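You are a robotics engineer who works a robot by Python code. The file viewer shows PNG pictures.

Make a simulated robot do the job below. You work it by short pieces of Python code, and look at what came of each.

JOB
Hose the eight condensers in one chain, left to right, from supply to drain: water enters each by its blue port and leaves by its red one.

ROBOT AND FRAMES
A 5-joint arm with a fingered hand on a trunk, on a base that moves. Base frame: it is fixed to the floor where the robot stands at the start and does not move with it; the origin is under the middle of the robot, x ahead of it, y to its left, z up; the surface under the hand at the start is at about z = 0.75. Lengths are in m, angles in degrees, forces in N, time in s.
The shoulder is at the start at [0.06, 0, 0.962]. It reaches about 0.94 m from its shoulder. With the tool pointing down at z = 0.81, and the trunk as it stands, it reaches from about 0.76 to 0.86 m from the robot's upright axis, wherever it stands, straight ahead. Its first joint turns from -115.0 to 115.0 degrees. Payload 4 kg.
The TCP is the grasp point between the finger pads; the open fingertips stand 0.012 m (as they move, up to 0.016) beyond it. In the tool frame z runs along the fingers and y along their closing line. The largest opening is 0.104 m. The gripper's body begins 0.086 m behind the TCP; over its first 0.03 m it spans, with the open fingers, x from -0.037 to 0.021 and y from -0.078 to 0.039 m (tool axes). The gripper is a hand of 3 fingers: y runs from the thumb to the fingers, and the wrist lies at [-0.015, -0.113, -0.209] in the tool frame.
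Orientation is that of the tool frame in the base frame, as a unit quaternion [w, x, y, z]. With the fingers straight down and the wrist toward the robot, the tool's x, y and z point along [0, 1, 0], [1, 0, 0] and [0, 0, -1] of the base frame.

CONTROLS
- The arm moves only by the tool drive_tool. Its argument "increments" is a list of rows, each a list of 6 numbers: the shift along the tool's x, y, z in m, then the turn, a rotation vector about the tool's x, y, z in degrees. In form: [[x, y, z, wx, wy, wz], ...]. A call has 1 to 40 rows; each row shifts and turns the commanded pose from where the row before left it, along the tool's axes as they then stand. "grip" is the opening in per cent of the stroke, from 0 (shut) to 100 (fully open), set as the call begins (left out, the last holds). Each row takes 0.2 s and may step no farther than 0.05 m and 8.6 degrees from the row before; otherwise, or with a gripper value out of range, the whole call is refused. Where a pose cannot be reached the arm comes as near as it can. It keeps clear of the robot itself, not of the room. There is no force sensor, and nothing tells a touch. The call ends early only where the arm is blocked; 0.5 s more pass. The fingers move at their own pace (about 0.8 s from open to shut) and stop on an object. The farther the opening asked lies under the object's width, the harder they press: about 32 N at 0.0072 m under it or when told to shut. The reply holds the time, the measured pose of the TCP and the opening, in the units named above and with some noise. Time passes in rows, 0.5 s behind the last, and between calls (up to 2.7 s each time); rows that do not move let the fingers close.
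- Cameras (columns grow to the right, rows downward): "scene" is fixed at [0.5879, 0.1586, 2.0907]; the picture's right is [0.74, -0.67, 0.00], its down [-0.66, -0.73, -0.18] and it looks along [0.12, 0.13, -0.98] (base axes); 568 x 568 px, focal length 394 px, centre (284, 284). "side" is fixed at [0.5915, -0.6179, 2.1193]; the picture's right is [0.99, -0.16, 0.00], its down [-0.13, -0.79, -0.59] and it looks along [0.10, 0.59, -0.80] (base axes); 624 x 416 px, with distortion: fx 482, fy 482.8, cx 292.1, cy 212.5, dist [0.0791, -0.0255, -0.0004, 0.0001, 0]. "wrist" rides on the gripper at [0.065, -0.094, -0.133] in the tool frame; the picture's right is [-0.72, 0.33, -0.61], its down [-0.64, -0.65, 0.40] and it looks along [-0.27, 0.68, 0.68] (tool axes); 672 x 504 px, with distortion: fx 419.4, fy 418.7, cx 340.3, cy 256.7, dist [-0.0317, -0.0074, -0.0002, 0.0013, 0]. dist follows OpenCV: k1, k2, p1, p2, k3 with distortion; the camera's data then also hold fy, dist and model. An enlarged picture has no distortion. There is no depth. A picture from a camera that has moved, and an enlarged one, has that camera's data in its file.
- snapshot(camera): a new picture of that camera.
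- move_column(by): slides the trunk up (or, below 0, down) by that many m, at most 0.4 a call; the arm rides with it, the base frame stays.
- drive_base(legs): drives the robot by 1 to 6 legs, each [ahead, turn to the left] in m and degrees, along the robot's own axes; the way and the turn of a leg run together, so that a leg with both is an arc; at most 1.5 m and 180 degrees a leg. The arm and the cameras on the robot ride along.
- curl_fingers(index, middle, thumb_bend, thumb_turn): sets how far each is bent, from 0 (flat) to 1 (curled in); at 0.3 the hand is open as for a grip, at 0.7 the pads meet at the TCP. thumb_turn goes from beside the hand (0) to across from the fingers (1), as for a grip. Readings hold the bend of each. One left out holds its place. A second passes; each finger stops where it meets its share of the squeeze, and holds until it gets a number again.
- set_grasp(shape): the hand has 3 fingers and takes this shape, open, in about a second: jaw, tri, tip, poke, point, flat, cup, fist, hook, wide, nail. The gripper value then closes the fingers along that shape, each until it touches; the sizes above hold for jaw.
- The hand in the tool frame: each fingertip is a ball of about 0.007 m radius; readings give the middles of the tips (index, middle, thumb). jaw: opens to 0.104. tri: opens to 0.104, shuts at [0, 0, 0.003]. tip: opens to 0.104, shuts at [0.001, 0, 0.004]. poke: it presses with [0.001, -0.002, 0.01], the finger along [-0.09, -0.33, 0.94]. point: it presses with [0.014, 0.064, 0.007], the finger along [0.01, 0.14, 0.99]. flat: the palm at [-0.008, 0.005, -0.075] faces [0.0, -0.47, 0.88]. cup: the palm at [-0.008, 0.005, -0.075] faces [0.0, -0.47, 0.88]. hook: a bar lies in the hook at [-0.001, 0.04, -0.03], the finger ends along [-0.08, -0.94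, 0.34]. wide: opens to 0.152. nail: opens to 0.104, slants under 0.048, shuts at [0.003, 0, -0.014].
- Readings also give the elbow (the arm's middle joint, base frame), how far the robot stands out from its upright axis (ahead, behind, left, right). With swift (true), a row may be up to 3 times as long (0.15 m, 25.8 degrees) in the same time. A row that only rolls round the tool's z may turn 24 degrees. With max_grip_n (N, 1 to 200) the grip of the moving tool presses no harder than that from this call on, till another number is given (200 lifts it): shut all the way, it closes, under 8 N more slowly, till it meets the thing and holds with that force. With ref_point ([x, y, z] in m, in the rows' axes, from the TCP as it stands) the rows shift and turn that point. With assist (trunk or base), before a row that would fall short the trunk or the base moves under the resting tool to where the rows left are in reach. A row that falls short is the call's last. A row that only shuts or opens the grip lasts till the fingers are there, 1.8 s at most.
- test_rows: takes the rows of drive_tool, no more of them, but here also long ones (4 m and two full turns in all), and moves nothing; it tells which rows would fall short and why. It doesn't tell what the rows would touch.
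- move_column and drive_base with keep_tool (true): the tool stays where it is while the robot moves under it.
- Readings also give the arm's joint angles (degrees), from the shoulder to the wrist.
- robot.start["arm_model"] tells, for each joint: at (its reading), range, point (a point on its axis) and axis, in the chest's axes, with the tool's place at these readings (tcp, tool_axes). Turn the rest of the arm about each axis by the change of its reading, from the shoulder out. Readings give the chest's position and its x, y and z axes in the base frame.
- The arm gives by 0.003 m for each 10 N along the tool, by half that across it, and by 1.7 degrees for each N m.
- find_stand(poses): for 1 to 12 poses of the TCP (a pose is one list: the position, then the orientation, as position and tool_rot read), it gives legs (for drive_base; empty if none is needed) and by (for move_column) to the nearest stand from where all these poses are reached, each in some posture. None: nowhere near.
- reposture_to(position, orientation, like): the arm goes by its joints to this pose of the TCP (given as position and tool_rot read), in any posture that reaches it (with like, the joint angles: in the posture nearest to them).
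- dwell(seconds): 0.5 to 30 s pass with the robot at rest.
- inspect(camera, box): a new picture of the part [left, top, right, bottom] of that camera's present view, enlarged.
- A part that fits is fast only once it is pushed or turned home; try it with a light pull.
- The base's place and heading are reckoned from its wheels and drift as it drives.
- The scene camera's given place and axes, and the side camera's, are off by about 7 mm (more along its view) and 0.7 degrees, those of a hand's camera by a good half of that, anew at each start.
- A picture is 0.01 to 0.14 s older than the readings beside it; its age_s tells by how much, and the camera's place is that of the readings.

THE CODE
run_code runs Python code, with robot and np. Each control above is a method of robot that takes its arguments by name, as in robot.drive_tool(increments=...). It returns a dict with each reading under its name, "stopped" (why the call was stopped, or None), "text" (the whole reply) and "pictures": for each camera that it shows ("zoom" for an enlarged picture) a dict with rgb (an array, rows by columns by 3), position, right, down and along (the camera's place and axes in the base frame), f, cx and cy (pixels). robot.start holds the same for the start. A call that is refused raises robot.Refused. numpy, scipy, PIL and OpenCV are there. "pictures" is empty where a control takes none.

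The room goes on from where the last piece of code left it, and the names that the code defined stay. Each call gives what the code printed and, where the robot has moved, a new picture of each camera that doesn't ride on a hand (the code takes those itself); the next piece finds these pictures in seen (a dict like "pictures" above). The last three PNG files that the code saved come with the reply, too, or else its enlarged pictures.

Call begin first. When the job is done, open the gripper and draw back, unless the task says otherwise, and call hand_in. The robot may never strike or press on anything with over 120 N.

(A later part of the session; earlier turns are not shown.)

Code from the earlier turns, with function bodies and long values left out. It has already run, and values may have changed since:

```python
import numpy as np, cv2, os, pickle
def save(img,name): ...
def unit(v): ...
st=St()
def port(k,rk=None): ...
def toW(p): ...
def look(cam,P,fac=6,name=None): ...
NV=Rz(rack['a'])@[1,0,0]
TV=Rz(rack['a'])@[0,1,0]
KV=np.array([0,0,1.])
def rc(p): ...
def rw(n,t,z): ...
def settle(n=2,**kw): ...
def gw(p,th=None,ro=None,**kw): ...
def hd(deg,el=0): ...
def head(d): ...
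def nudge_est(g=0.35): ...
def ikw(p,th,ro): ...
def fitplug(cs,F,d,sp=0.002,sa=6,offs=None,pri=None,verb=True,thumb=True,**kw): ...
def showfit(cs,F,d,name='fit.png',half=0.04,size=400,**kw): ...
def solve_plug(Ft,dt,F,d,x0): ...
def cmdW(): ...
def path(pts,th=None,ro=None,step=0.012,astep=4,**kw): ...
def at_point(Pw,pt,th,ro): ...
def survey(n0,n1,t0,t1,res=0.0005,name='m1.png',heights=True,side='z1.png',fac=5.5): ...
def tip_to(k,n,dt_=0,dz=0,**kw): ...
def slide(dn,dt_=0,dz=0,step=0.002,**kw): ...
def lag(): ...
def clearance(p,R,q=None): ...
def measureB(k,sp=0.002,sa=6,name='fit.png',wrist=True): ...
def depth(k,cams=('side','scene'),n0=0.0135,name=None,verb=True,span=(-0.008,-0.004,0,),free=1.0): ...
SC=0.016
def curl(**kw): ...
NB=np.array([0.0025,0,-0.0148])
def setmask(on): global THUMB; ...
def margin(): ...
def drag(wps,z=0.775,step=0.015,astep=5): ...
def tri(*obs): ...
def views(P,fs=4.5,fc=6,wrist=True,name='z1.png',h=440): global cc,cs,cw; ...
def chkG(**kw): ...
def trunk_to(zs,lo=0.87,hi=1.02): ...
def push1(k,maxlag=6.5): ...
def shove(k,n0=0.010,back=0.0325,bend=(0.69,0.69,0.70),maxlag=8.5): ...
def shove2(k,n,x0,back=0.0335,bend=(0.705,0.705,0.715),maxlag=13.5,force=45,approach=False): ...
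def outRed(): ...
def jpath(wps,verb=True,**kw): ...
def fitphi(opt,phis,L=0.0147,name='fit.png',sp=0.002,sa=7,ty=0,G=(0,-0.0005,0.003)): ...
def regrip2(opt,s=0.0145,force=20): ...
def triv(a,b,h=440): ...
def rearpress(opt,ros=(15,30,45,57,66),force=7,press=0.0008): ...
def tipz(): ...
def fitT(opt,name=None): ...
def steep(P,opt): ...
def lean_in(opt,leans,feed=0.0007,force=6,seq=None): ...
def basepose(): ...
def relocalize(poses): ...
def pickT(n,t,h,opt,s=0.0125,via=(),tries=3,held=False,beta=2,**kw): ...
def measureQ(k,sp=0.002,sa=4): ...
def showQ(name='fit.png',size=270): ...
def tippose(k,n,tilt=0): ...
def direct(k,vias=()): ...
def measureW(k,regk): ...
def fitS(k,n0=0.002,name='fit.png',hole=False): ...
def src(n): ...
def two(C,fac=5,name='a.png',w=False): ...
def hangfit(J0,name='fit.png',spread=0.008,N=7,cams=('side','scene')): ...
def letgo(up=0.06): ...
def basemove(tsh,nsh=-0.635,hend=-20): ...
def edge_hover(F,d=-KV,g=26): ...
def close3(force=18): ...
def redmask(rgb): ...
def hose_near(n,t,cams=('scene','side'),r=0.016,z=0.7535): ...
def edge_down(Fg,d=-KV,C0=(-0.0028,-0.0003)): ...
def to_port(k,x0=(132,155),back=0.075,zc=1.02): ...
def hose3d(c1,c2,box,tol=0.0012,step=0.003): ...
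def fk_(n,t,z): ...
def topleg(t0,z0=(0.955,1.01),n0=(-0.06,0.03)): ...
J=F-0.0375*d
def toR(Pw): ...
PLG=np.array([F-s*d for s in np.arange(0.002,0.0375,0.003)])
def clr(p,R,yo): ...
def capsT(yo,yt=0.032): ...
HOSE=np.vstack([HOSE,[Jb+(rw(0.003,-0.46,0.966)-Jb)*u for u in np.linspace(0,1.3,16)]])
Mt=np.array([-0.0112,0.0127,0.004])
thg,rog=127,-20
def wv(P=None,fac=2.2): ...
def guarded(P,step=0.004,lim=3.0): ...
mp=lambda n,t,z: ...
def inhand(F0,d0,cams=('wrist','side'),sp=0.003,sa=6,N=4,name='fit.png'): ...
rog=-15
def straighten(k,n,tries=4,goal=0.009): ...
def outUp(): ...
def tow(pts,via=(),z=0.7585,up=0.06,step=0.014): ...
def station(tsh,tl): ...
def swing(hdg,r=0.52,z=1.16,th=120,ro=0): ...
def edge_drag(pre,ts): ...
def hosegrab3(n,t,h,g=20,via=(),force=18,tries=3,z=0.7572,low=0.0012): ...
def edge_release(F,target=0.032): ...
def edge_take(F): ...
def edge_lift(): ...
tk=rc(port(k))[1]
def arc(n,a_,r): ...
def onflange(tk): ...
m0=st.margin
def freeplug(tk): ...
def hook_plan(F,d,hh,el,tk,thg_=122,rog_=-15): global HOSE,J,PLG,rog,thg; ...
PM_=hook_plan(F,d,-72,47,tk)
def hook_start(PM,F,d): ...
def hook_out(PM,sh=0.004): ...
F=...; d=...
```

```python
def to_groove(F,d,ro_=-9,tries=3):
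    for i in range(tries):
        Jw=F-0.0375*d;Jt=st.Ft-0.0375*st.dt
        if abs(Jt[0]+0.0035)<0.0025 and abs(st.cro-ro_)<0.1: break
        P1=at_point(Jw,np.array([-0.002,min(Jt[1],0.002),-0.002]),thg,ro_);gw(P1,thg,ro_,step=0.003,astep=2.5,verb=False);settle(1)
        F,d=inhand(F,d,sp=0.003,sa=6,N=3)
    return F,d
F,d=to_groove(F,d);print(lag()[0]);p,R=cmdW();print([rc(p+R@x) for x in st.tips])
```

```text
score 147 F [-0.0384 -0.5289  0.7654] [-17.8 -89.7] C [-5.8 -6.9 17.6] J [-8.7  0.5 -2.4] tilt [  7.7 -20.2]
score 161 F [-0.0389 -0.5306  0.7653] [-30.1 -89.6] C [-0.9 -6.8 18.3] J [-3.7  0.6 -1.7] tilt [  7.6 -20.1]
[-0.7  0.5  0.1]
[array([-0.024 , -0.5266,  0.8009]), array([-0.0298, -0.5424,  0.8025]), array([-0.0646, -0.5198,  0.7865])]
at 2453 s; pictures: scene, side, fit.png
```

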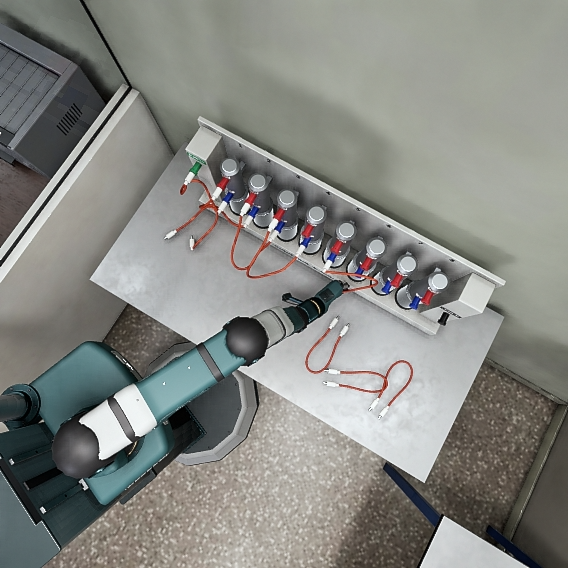

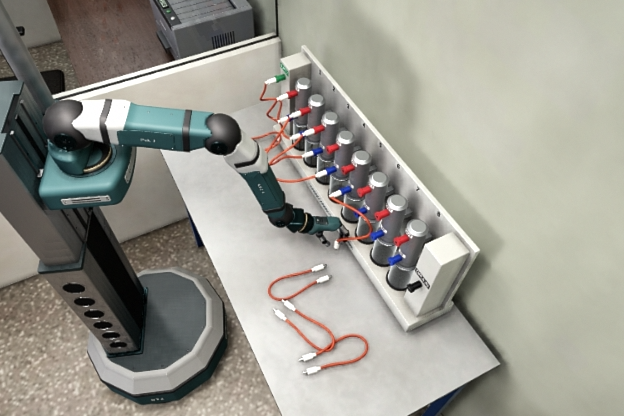

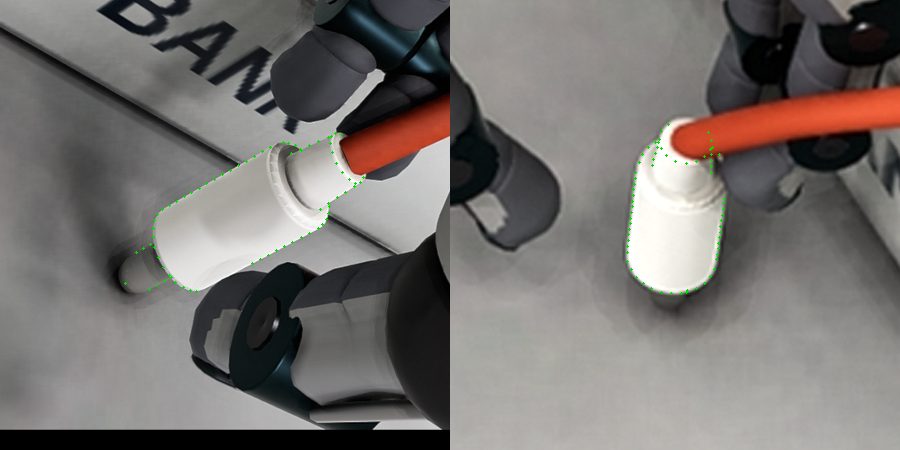

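```python
def hook_close(F,d):
    Cw=F-SC*d;Cw=Cw+NV*min(0.003,-0.0325-rc(Cw)[0]);P1=at_point(Cw,np.array([-0.0028,0.0005,0.0035]),st.cth,st.cro)
    if not guarded(P1,0.004,3.5): raise ValueError('blocked')
    for i in range(3):
        F,d=inhand(F,d,N=3,name='fit2.png');C=st.Ft-SC*st.dt
        if abs(C[0]+0.0028)<0.002 and abs(C[2]-0.0035)<0.003 and C[1]>-0.004: break
        p,R=cmdW();e=C-[-0.0028,0.0005,0.0035];e[1]=min(e[1],0);gw(p+R@e,step=0.003,verb=False);settle(1)
    else: raise ValueError('not in the groove')
    slide(-0.002,0,0,step=0.003);curl(thumb_bend=0.73);setmask(False);st.occ=True
    F,d=inhand(F,d,sp=0.003);print(margin(),lag()[0]);return F,d
F,d=hook_close(F,d)
```

```text
score 177 F [-0.0382 -0.5288  0.7649] [-112.9  -84.2] C [-0.3 -2.   2.7] J [ -1.    5.7 -17.4] tilt [  1.8 -20.9]
score 173 F [-0.0399 -0.5276  0.7653] [-108.1  -83.8] C [-2.2 -1.4  2.4] J [ -2.8   6.1 -17.8] tilt [  1.5 -20.4]
   curl {'thumb_bend': 0.73} [0.61, 0.63, 0.72, 1.0] [[5.4, 16.8, 4.7], [-11.8, 14.6, 5.8], [1.3, -4.7, 1.8]] gap 0.0078 None
score 78 F [-0.0332 -0.5291  0.7674] [-46.4 -85.8] C [-2.   6.6  3. ] J [ -4.2  12.8 -17.5] tilt [  5.8 -16.8]
inside 5.3 mm, to index 12.7 middle 13.0 thumb 11.5, middle ahead -1.6, pinch behind face 15.0 [-1.1  0.2  0. ]
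at 2459 s; pictures: scene, side, fit2.png, fit.png
```

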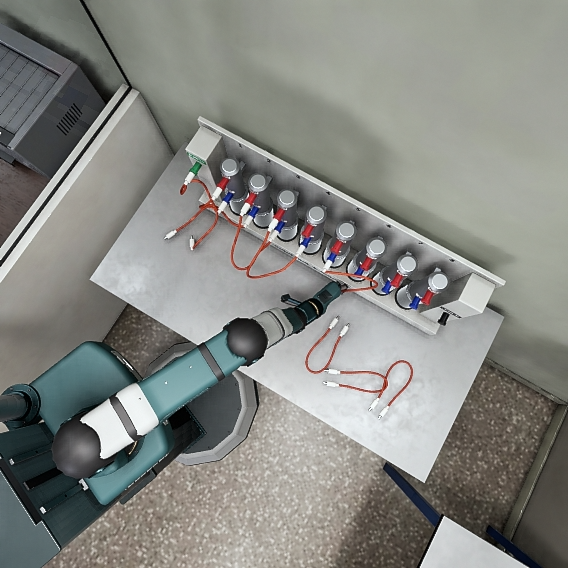

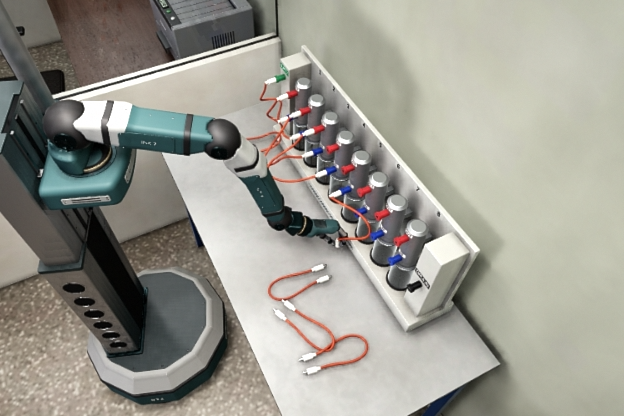

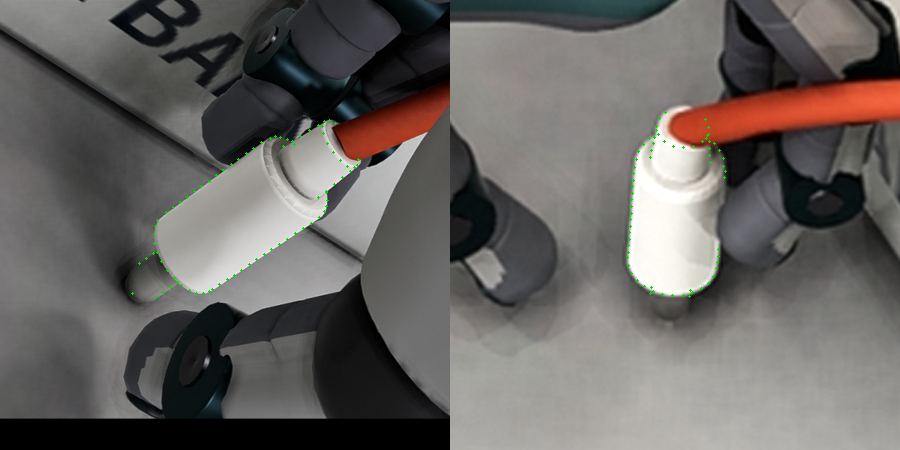

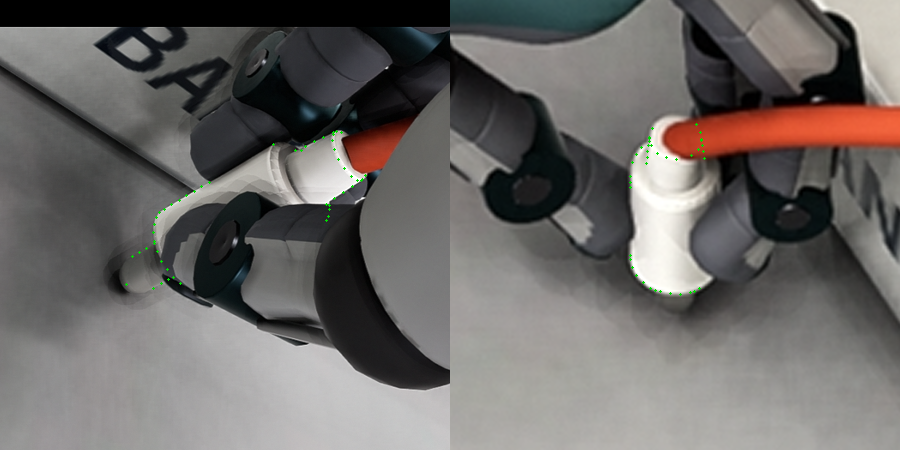

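```python
k='r4'
def to_red(k):
    tr=rc(port(k))[1];o=tr+0.276
    p_,th_,ro_,q_,ok=solve_plug(st.Ft,st.dt,port(k)-0.085*NV,NV,(135,158));print(round(th_),round(ro_),q_.round(),ok,rc(p_))
    if not ok: raise ValueError('no pose')
    p0=toW(st.cp)
    path([p0-0.018*NV+0.012*KV,(rw(-0.10,o-0.45,0.83),132,-5),(rw(-0.16,o-0.44,0.92),143,0),(rw(-0.17,o-0.42,1.03),170,0)],step=0.014,astep=4.5)
    path([(rw(-0.16,o-0.39,1.06),170,80),(rw(-0.15,o-0.36,1.08),170,ro_),(p_+0.012*KV-0.025*NV-0.03*TV,th_,ro_),p_],step=0.013,astep=6);settle(1);nudge_est(0.4);print((st.tips*1e3).round(1).tolist())
    measureB(k,sp=0.002,sa=5,name='fit2.png');print(margin())
    if st.sw<45: raise ValueError('poor measure')
    tip_to(k,-0.025,step=0.012);print(st.cth,st.cro);measureB(k,sp=0.0015,sa=3,name='fit2.png');print(margin())
    if st.sw<45: raise ValueError('poor measure')
to_red(k)
n=push1(k,maxlag=4.5);print(n,(st.tips*1e3).round(1).tolist())
if 0.003<n<0.0085: n=straighten(k,n,tries=3)
two(port(k)-0.06*NV-0.04*KV,fac=4.5)
```

```text
143 157 [ -8.  40.   0. 126.   0. -22. 157.] True [-0.1017 -0.3682  1.058 ]
[[5.2, 17.1, 5.8], [-10.7, 20.6, 6.4], [-2.9, -2.7, 0.9]]
t 2472.9 score 73/119 tip (n,t,z) [-71.1   3.8  -3. ] rear (t,z) [ 0.9 -4.3] dir [3.3 1.5] | hand C [-4.4  9.6  4.2] beta 70.6 psi -19.1 gap 0.0065
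inside 6.0 mm, to index 12.3 middle 12.8 thumb 12.8, middle ahead -2.1, pinch behind face 14.9
145.4151102061769 162.6444217867722
t 2474.2 score 69/116 tip (n,t,z) [-24.4  -0.7   1.1] rear (t,z) [ 0.7 -1.8] dir [-1.5  3.2] | hand C [-4.5  9.8  5. ] beta 67.5 psi -21.9 gap 0.0065
inside 6.4 mm, to index 12.1 middle 12.1 thumb 13.2, middle ahead -3.2, pinch behind face 15.2
t 2475.3 score 83/132 tip (n,t,z) [-3.9  0.4 -2.2] rear (t,z) [-0.   0.2] dir [ 0.5 -2.7] | hand C [-4.8 10.5  5.3] beta 70.1 psi -19.4 gap 0.0064
t 2475.9 score 86/135 tip (n,t,z) [-2.9 -0.3  0.2] rear (t,z) [-0.2  0. ] dir [-0.1  0.2] | hand C [-4.5 10.4  5.5] beta 70.0 psi -19.6 gap 0.0064
t 2477.5 score 68/116 tip (n,t,z) [ 3.6 -0.2  1.3] rear (t,z) [ 1.  -1.2] dir [-1.4  2.8] | hand C [-5.1 11.   3.7] beta 67.2 psi -21.9 gap 0.0064
   lag [-0.1  1.4 -1.6] [-0.5 -0.2  0.3]
   7.4 [-1.5 -0.  -1.4]   7.6 [-2.9  0.4 -0.3]   7.4 [-4.1  0.6 -0.3]   7.8 [-5.5 -0.1  0.6]
  depth r4 score 30 tip (n,t,z) [ 7.6 -0.1 -0.1] rear (t,z) [-0.7 -1.1] dir [0.7 1.1] lag [-5.5 -0.1  0.6] [-0.9 -0.4  0.2]
0.007753574149061385 [[6.4, 18.3, 5.9], [-11.3, 23.9, 6.8], [-3.6, 2.1, -1.8]]
  depth r4 score 50 tip (n,t,z) [ 8.1  0.1 -0.4] rear (t,z) [ 0.8 -2.8] dir [-0.8  2.7] lag [-2.   0.1  0.8] [-0.4 -0.3 -0.1]
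  depth r4 score 34 tip (n,t,z) [ 8.2 -0.1  0.1] rear (t,z) [ 0.4 -2.6] dir [-0.6  3. ] lag [-3.2  1.5 -0.1] [-0.5 -0.2 -0.1]
  depth r4 score 29 tip (n,t,z) [ 9.4 -0.  -0.3] rear (t,z) [ 0.1 -1.8] dir [-0.2  1.7] lag [-5.1  1.  -0.8] [-0.7 -0.3 -0.1]
  depth r4 score 29 tip (n,t,z) [ 9.3 -0.  -0.1] rear (t,z) [ 0.  -1.7] dir [-0.1  1.7] lag [-5.1  1.  -0.8] [-0.7 -0.3 -0.1]
at 2485 s; pictures: scene, side, fit2.png, fit.png, a.png
```

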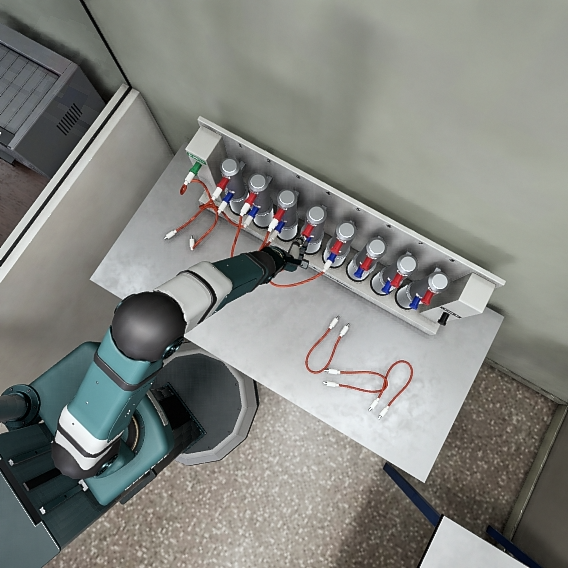

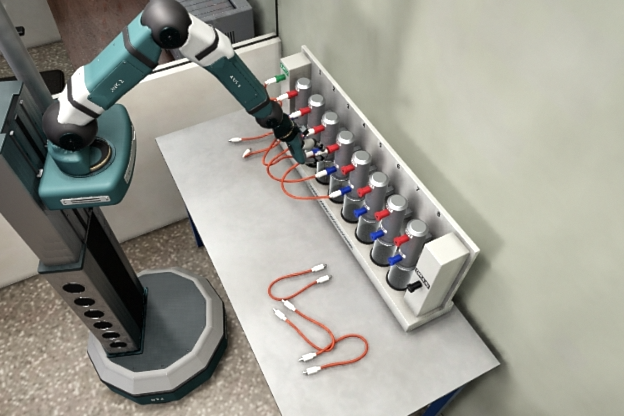

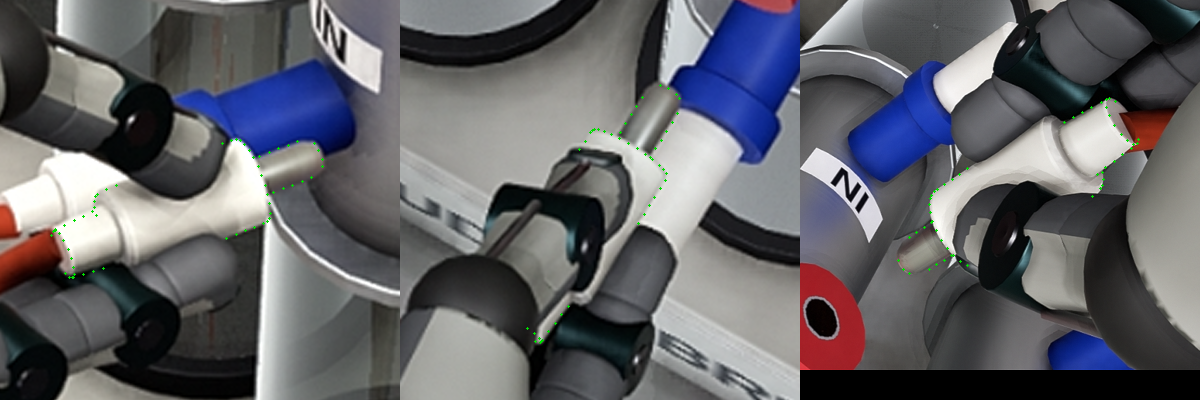

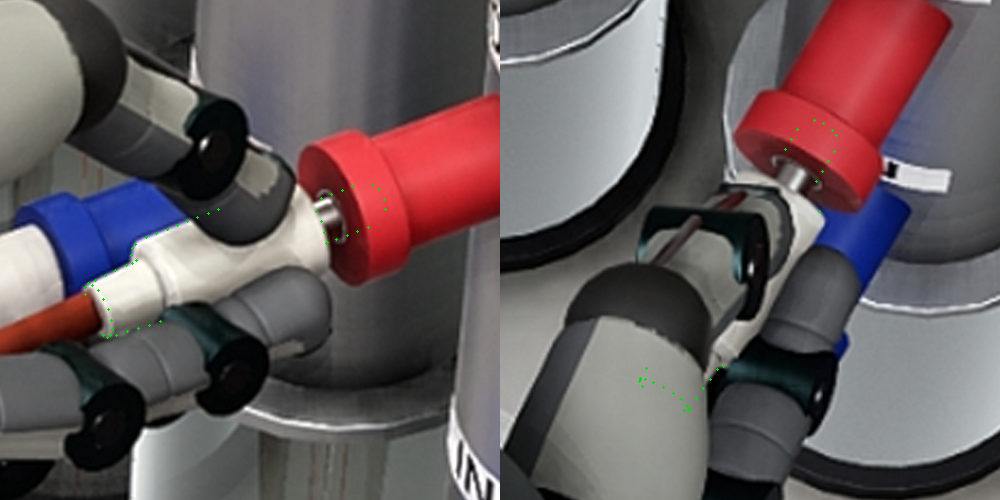

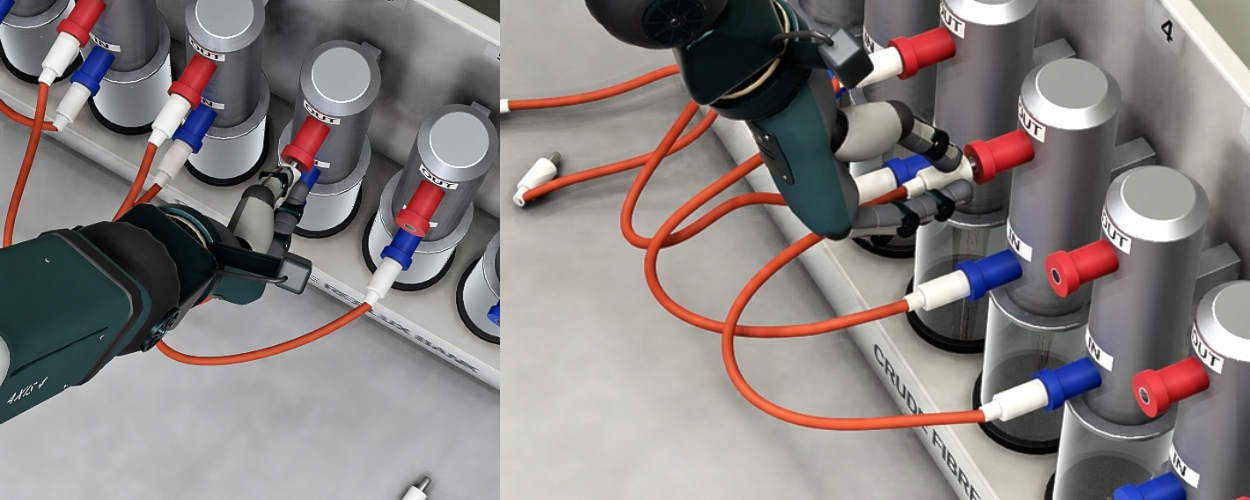

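```python
curl(index=0.56,middle=0.55,thumb_bend=0.60)
n=depth(k,n0=n,span=(0,),verb=True)
n=shove2(k,n,(st.cth,st.cro));print(n)
```

```text
curl {'index': 0.56, 'middle': 0.55, 'thumb_bend': 0.6} [0.56, 0.56, 0.59, 1.0] [[6.0, 24.9, 4.2], [-13.0, 25.2, 4.7], [-6.3, -19.3, 2.3]] gap 0.0315 None
  depth r4 score 100 tip (n,t,z) [ 9.3 -0.1  0. ] rear (t,z) [1.6 1.4] dir [-1.9 -1.5] lag [ 0.3 -0.2 -1.2] [-0.4 -0.2 -0.2]
   curl {'index': 0.705, 'middle': 0.705, 'thumb_bend': 0.715} [0.68, 0.69, 0.69, 1.0] [[6.7, 8.3, 4.5], [-11.1, 7.6, 5.2], [-2.3, -6.6, 2.2]] gap 0.003 None
   lag [-0.1  1.8  0.6] [-0.3  1.7 -0.5]
   9.1 [-2.2  0.5  0.5]   9.4 [-3.7  0.3  0.8]   9.8 [-4.8  0.8  0.7]   13.6 [-4.7  1.1  1.6]   13.7 [-4.3 -0.3  0.6]   14.0 [-5.8 -0.5  0.4]   14.0 [-8.2 -0.2 -0.4][[5.6, 5.1, 3.2], [-11.9, 8.7, 4.1], [1.3, -9.1, -0.3]]
   curl {'index': 0.56, 'middle': 0.56, 'thumb_bend': 0.56} [0.56, 0.56, 0.56, 1.0] [[6.4, 25.2, 4.2], [-12.1, 24.6, 3.9], [-0.8, -25.2, 1.5]] gap 0.0359 None
  depth r4 score 140 tip (n,t,z) [14.1 -0.2  0.2] rear (t,z) [0.2 0.3] dir [-0.5 -0.1] lag [ 0.2 -1.2  0.8] [-0.4 -0.2 -0. ]
0.01405223753079815
at 2497 s; pictures: scene, side, fit2.png, fit.png
```

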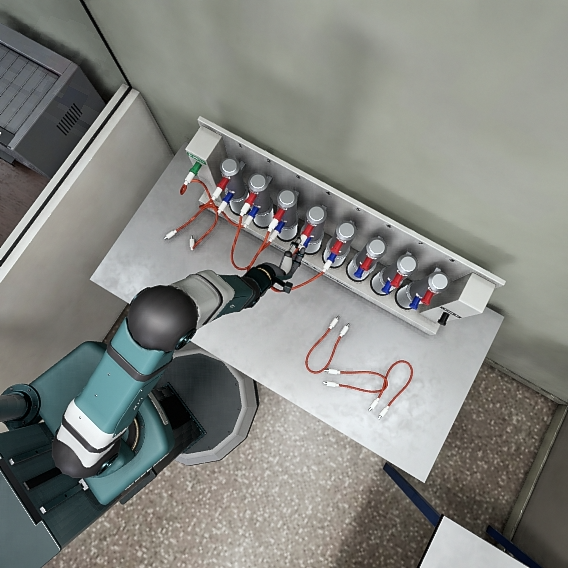

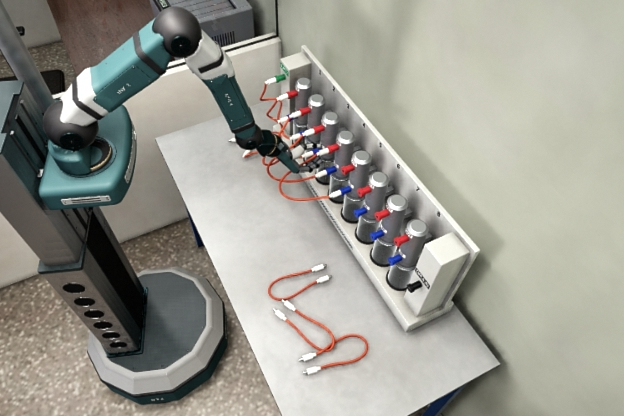

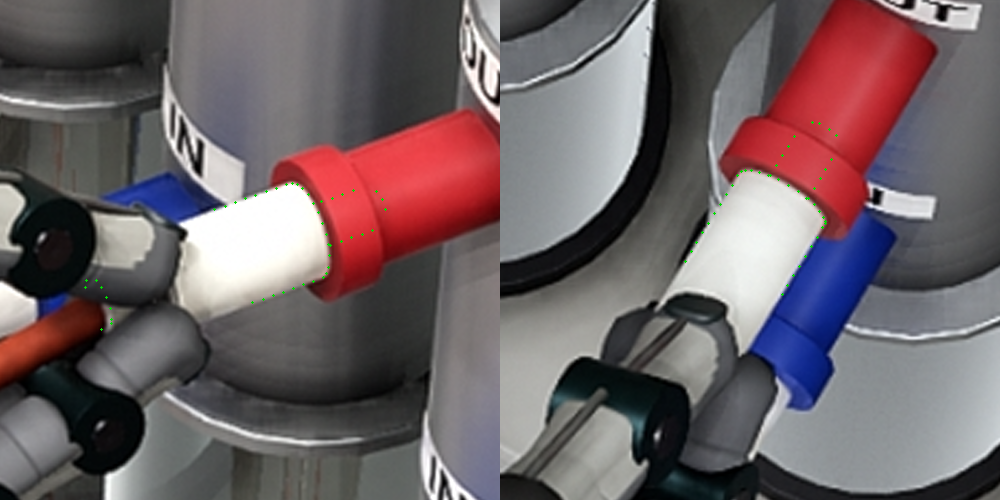

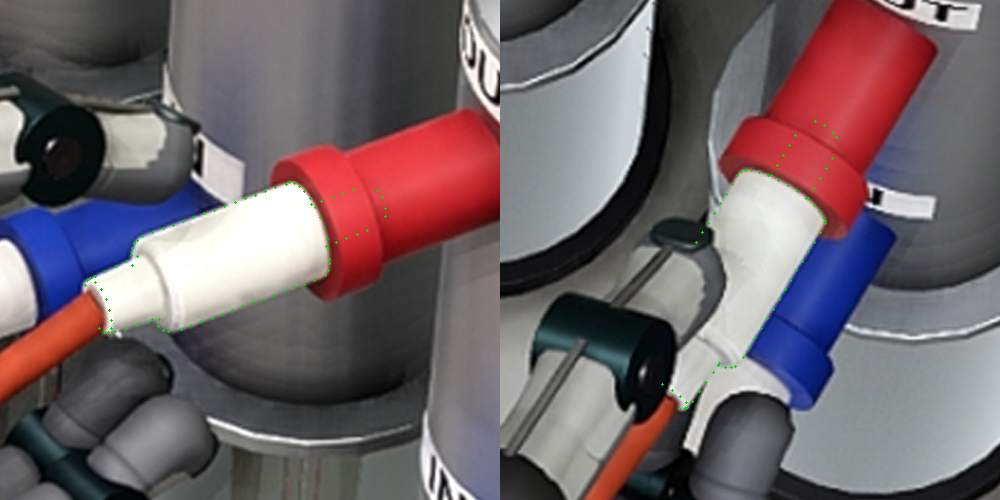

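```python
def leave_red(k):
    tr=rc(port(k))[1];outUp();st.occ=False
    path([(rw(-0.22,tr-0.24,1.12),140,80),(rw(-0.22,tr-0.34,1.08),125,0)],step=0.03,astep=8,grip=30,max_grip_n=15)
leave_red(k)
for kk in ('r4','b5'): depth(kk,span=(0,))
survey(-0.26,0.04,-0.15,0.2,side=None);look('side',rw(-0.05,0.0,0.88),4,'b.png');pass
```

```text
depth r4 score 157 tip (n,t,z) [14.   0.1 -0.1] rear (t,z) [-0.1  0.6] dir [ 0.1 -0.7] lag [-3.2  1.1  2.4] [ 0.  -0.4 -0.3]
  depth b5 score 144 tip (n,t,z) [13.9  0.  -0. ] rear (t,z) [1.3 0. ] dir [-1.4 -0.1] lag [-3.2  1.1  2.4] [ 0.  -0.4 -0.3]
at 2504 s; pictures: scene, side, m1.png, b.png
```

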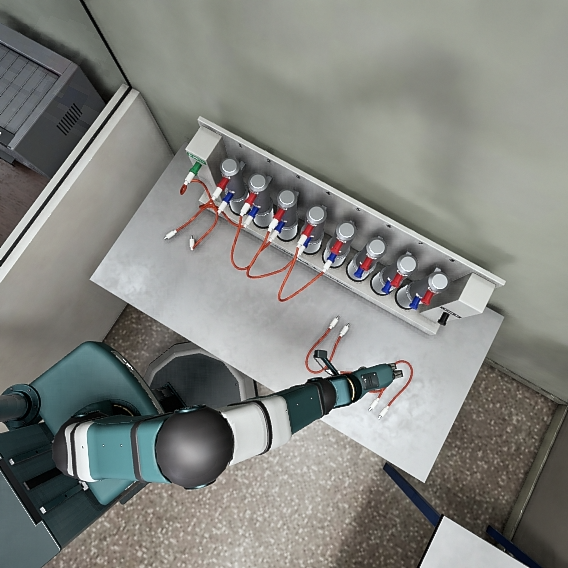

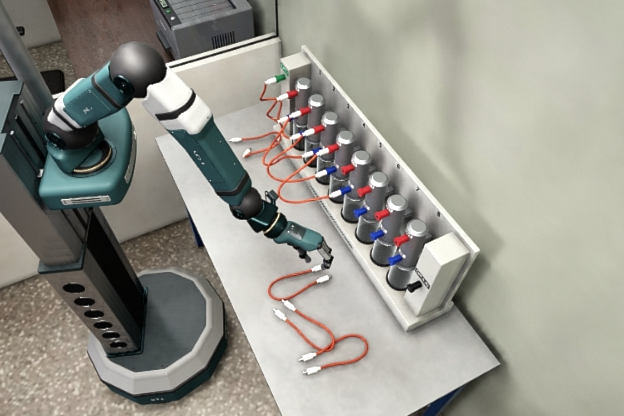

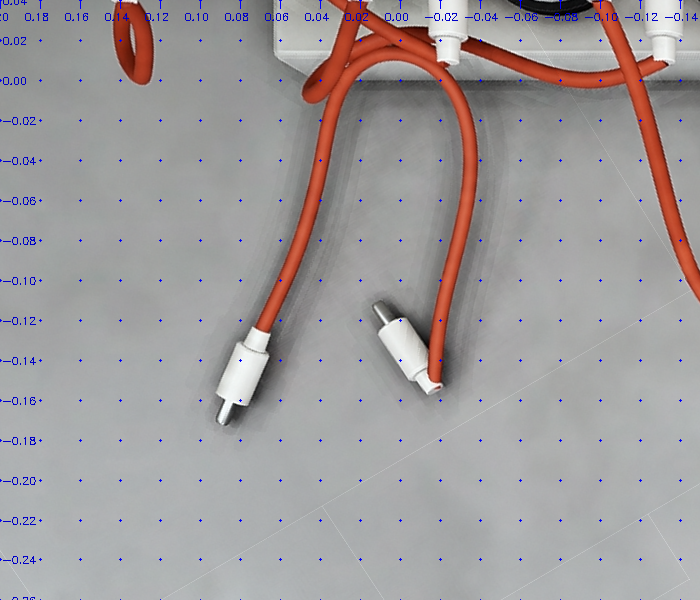

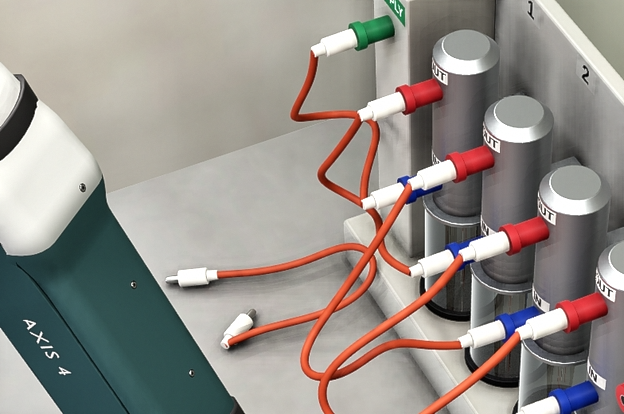

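```python
ok=hosegrab3(-0.146,0.079,150,g=30,via=[(rw(-0.27,-0.45,1.0),138,0),(rw(-0.29,-0.25,0.93),143,0),(rw(-0.28,0.0,0.87),143,0),(rw(-0.19,0.07,0.81),143,0)],force=12,tries=1,low=0.0006);print(ok)
if ok:
    drag([(-0.22,0.09,140),(-0.31,0.06,130),(-0.35,-0.03,122),(-0.35,-0.15,105),(-0.335,-0.27,85)],z=0.768,step=0.016);print((st.tips*1e3).round(1).tolist())
    two(rw(-0.28,-0.15,0.76),fac=3.5)
```

```text
rel 26 th 138 ro -33 x el -21 y el -0 hx 150 [-54.  91.  75. -27.] True (0.0043, 'hand[6, -32, -14]', 'table')
lag -0.2 [-1.3  0.8  3. ]
width 24.4
True
[[3.4, 4.9, -14.5], [-7.7, -2.9, -57.9], [1.4, -18.2, -14.8]]
at 2530 s; pictures: scene, side, w.png, a.png
```

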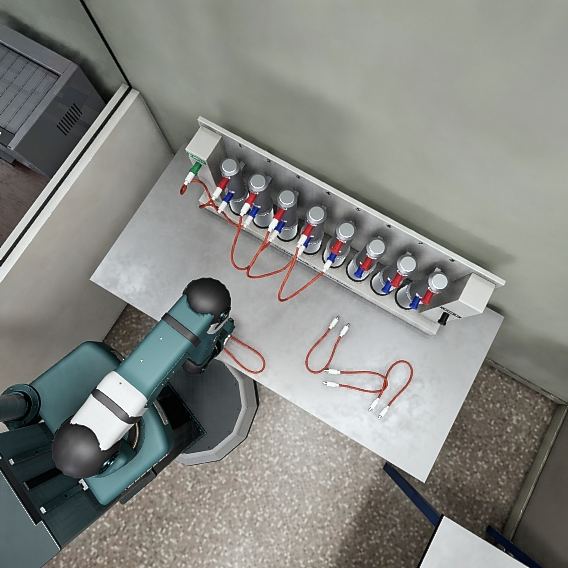

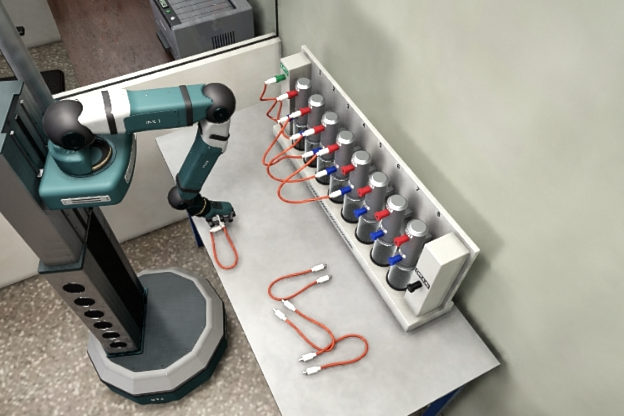

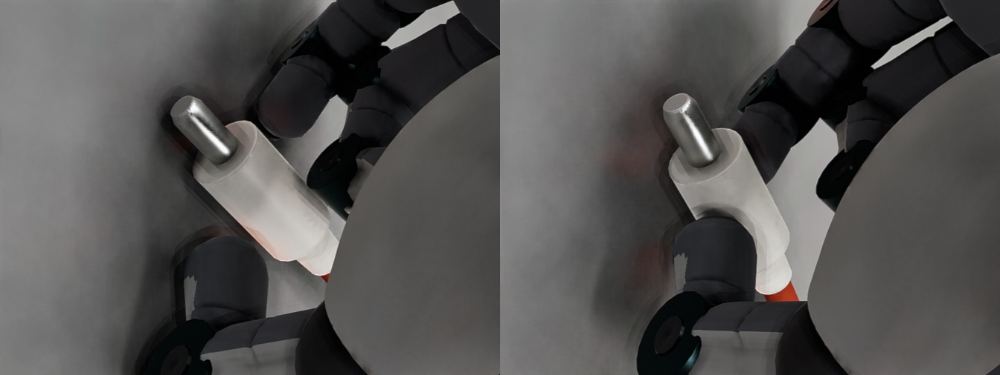

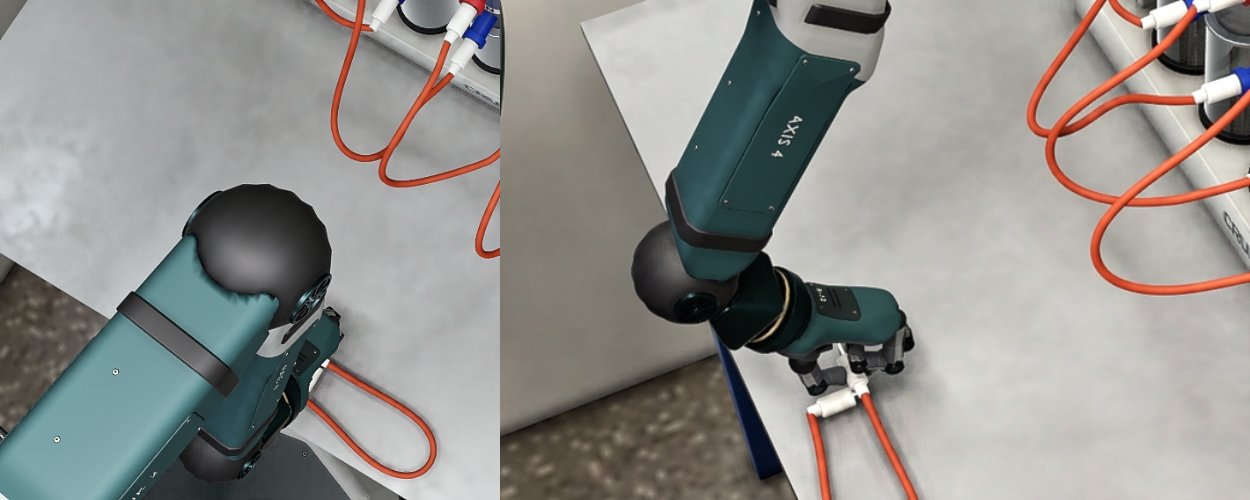

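```python
drag([(-0.29,-0.25,88),(-0.25,-0.18,100),(-0.26,-0.10,110)],z=0.766,step=0.012)
p,R=cmdW();z=(p+R@NB)[2];slide(0,0,0.7595-z,step=0.004);settle(2,grip=16,max_grip_n=7);settle(2,grip=32);slide(0,0,0.06,step=0.015)
path([(rw(-0.27,0.08,0.88),143,0)],step=0.03)
survey(-0.44,-0.12,-0.45,0.0,side=None,res=0.0006)
```

```text
at 2540 s; pictures: scene, side, m1.png
```

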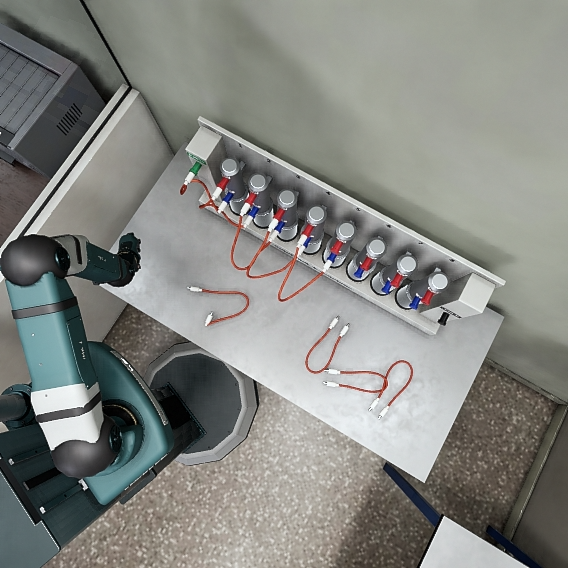

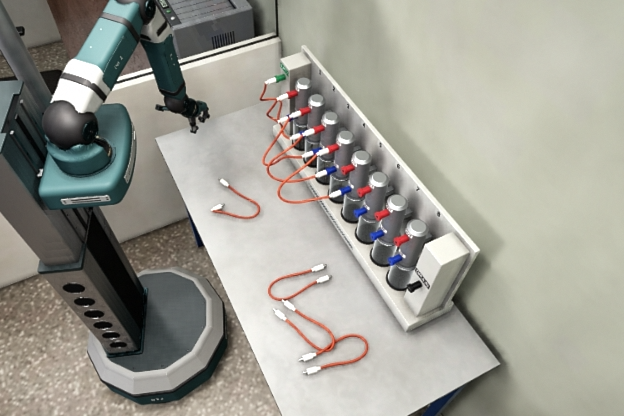

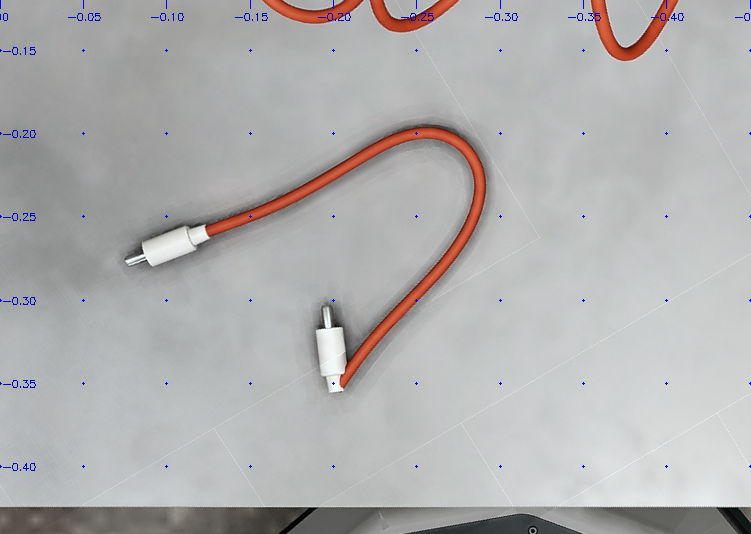

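```python
tow([(-0.228,-0.258),(-0.23,-0.29),(-0.27,-0.35),(-0.325,-0.42),(-0.33,-0.475),(-0.27,-0.49),(-0.20,-0.46),(-0.165,-0.40),(-0.155,-0.32),(-0.175,-0.23),(-0.22,-0.16),(-0.26,-0.11)],via=[(rw(-0.27,-0.15,0.85),143,0)],up=0.04)
path([(rw(-0.27,0.08,0.88),143,0)],step=0.03)
survey(-0.44,-0.10,-0.50,-0.05,side=None,res=0.0006)
```

```text
lag 2.1 -1.7000000000000002
end lag [-0.9  0.1  1. ]
at 2564 s; pictures: scene, side, m1.png
```

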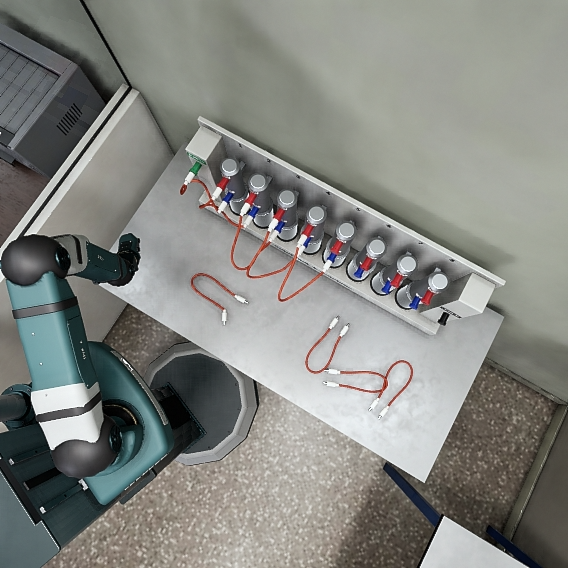

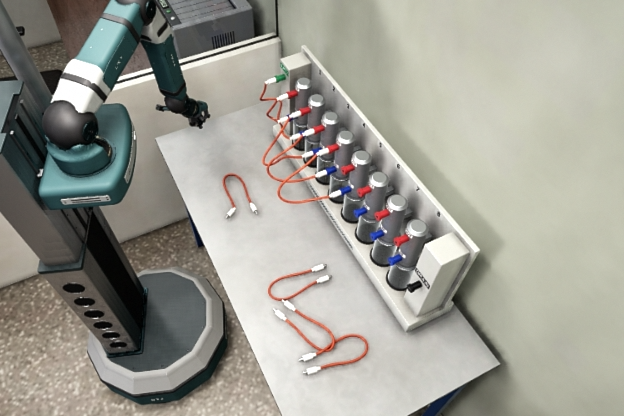

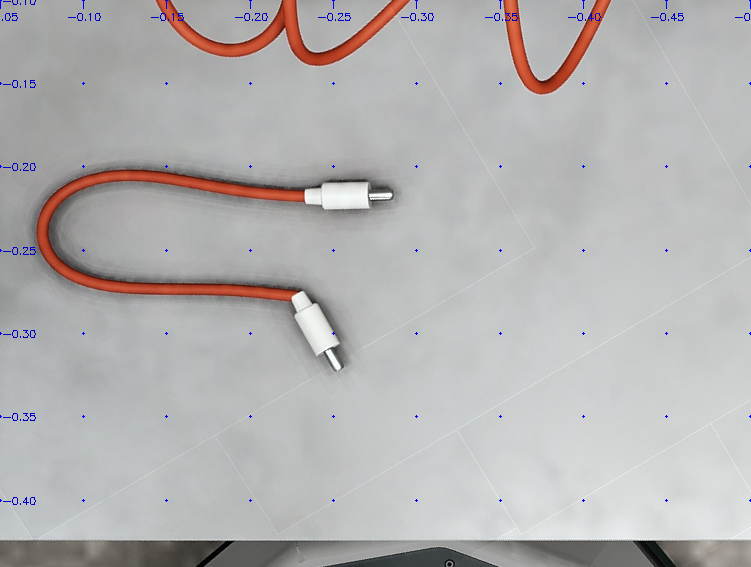

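```python
survey(-0.36,-0.08,-0.72,-0.48,side=None,res=0.0006,name='b.png')
tow([(-0.262,-0.582),(-0.29,-0.575),(-0.33,-0.54),(-0.345,-0.47),(-0.33,-0.40),(-0.30,-0.355),(-0.275,-0.335)],via=[(rw(-0.29,-0.15,0.86),143,0),(rw(-0.29,-0.45,0.85),143,0)],up=0.04)
path([(rw(-0.29,-0.10,0.88),143,0)],step=0.03)
survey(-0.44,-0.10,-0.70,-0.25,side=None,res=0.0006)
```

```text
lag 1.4 0.8999999999999999
end lag [-0.7  0.3  1.4]
at 2582 s; pictures: scene, side, b.png, m1.png
```

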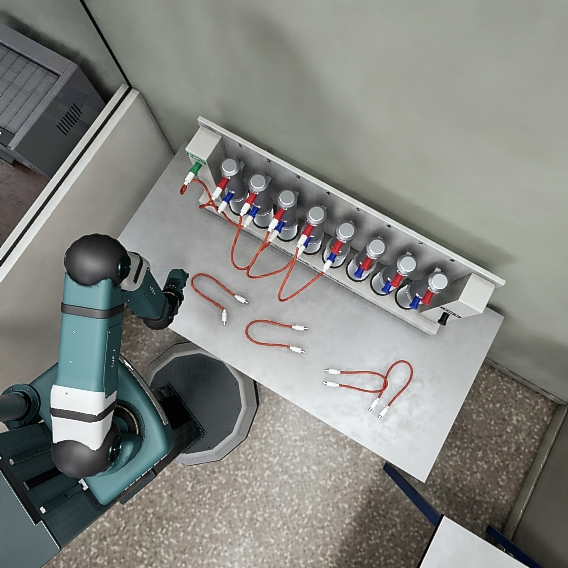

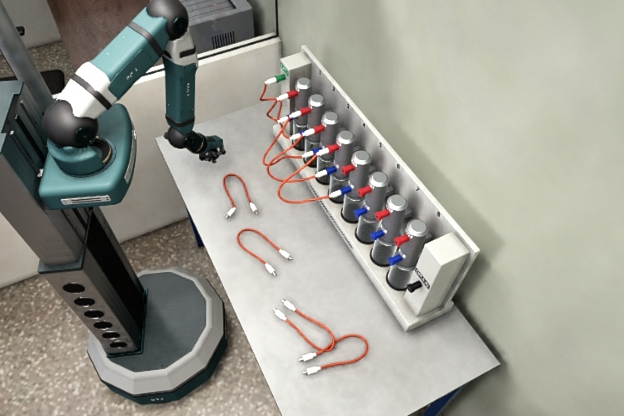

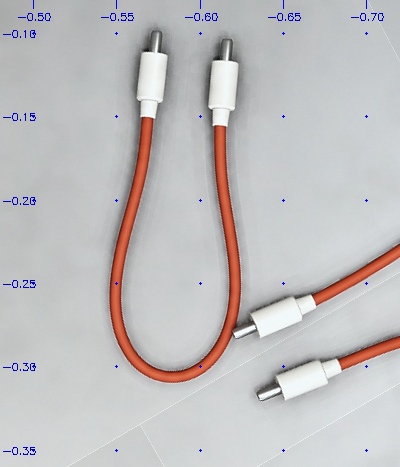

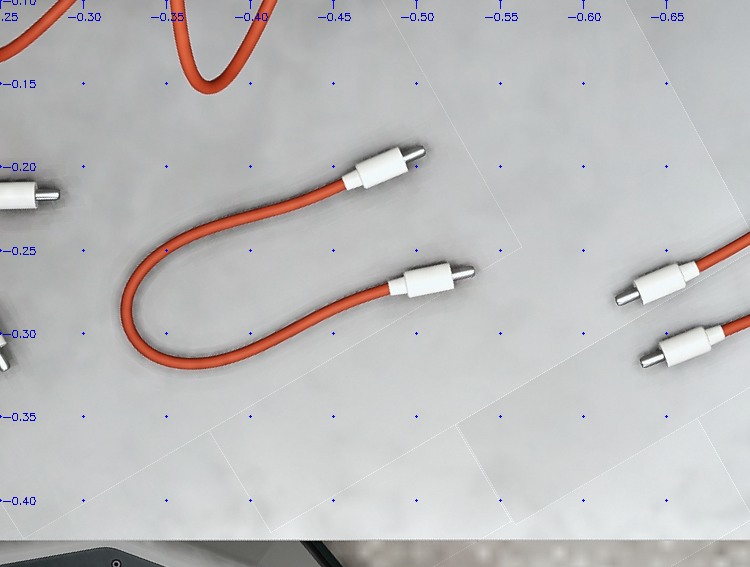

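```python
path([(rw(-0.24,-0.08,1.0),135,0),(rw(-0.16,-0.12,1.16),120,0)],step=0.03,astep=7)
station(-0.344,(-0.59,-0.71,-0.55))
```

```text
chest [-0.6905 -0.2307  1.3211] heading -20.1 shoulder [-0.6342 -0.2513  1.3211]
chest [-0.6902 -0.2303  1.3211] heading -20.1 shoulder [-0.6338 -0.2509  1.3211]
chest [-0.6902 -0.2303  1.3211] heading -20.1 shoulder [-0.6338 -0.2509  1.3211]
chest [-0.6903 -0.2304  1.3211] heading -20.1 shoulder [-0.634  -0.2511  1.3211]
chest [-0.69   -0.2303  1.3211] heading -89.2 shoulder [-0.6891 -0.2903  1.3211]
chest [-0.6879 -0.3237  1.322 ] heading -21.0 shoulder [-0.6319 -0.3452  1.322 ]
chest [-0.6879 -0.3237  1.322 ] heading -21.0 shoulder [-0.6319 -0.3452  1.322 ]
holes ['b6', 'r6', 'b7', 'r7', 'b8', 'r8']
T [ 0.0042  0.0006 -0.0005  0.1577] cost 1.2 views 1 tcp shift mm [ 1.6 -1.2 -1.1] base [-0.6863 -0.3248  1.3209]
holes ['b7', 'b8', 'r8']
T [ 0.004   0.0005 -0.0006  0.153 ] cost 1.9 views 2 tcp shift mm [-0.3 -0.2 -0.1] base [-0.6868 -0.3247  1.3208]
holes ['b6', 'r6', 'b7', 'r7']
T [ 0.0041  0.0002 -0.0006  0.1816] cost 4.3 views 3 tcp shift mm [0.  0.1 0. ] base [-0.6868 -0.3248  1.3208]
chest [-0.6868 -0.3248  1.3208] heading -21.1 shoulder [-0.6308 -0.3465  1.3208]
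at 2604 s; pictures: scene, side, 4142_zoom.png, 4143_zoom.png, 4144_zoom.png
```

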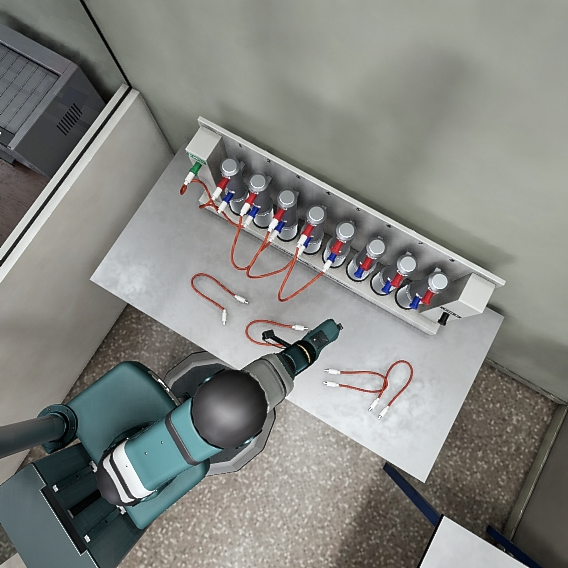

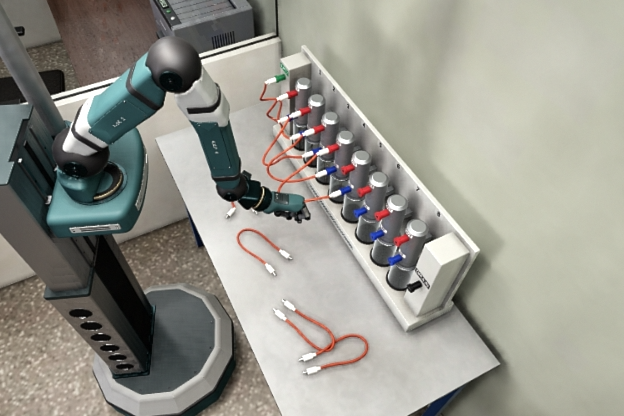

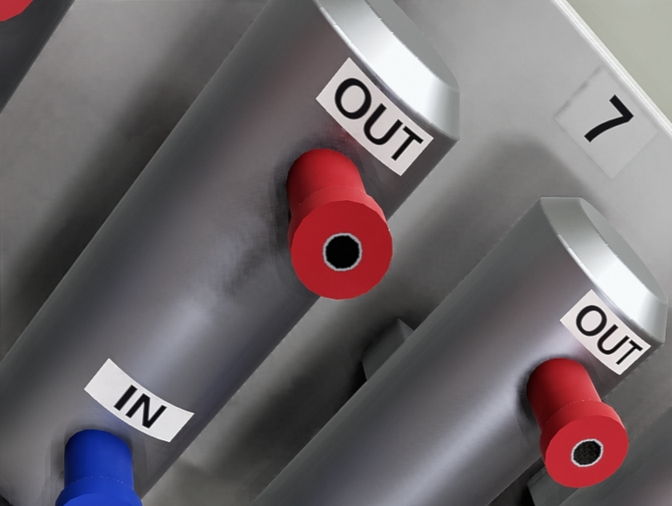

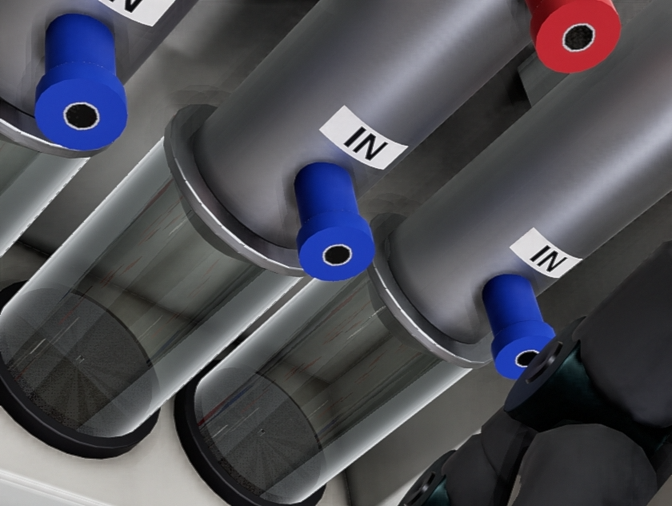

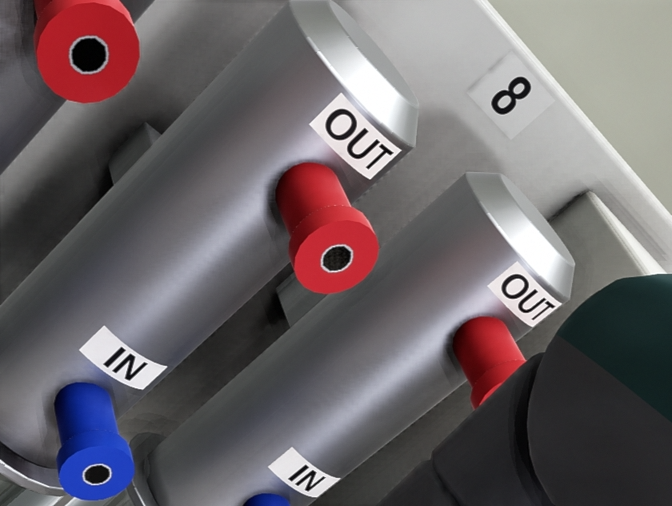

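```python
path([(rw(-0.22,-0.80,1.10),125,0)],step=0.03,astep=7)
survey(-0.45,-0.05,-0.70,-0.03,res=0.0007)
```

```text
at 2607 s; pictures: scene, side, m1.png, z1.png
```

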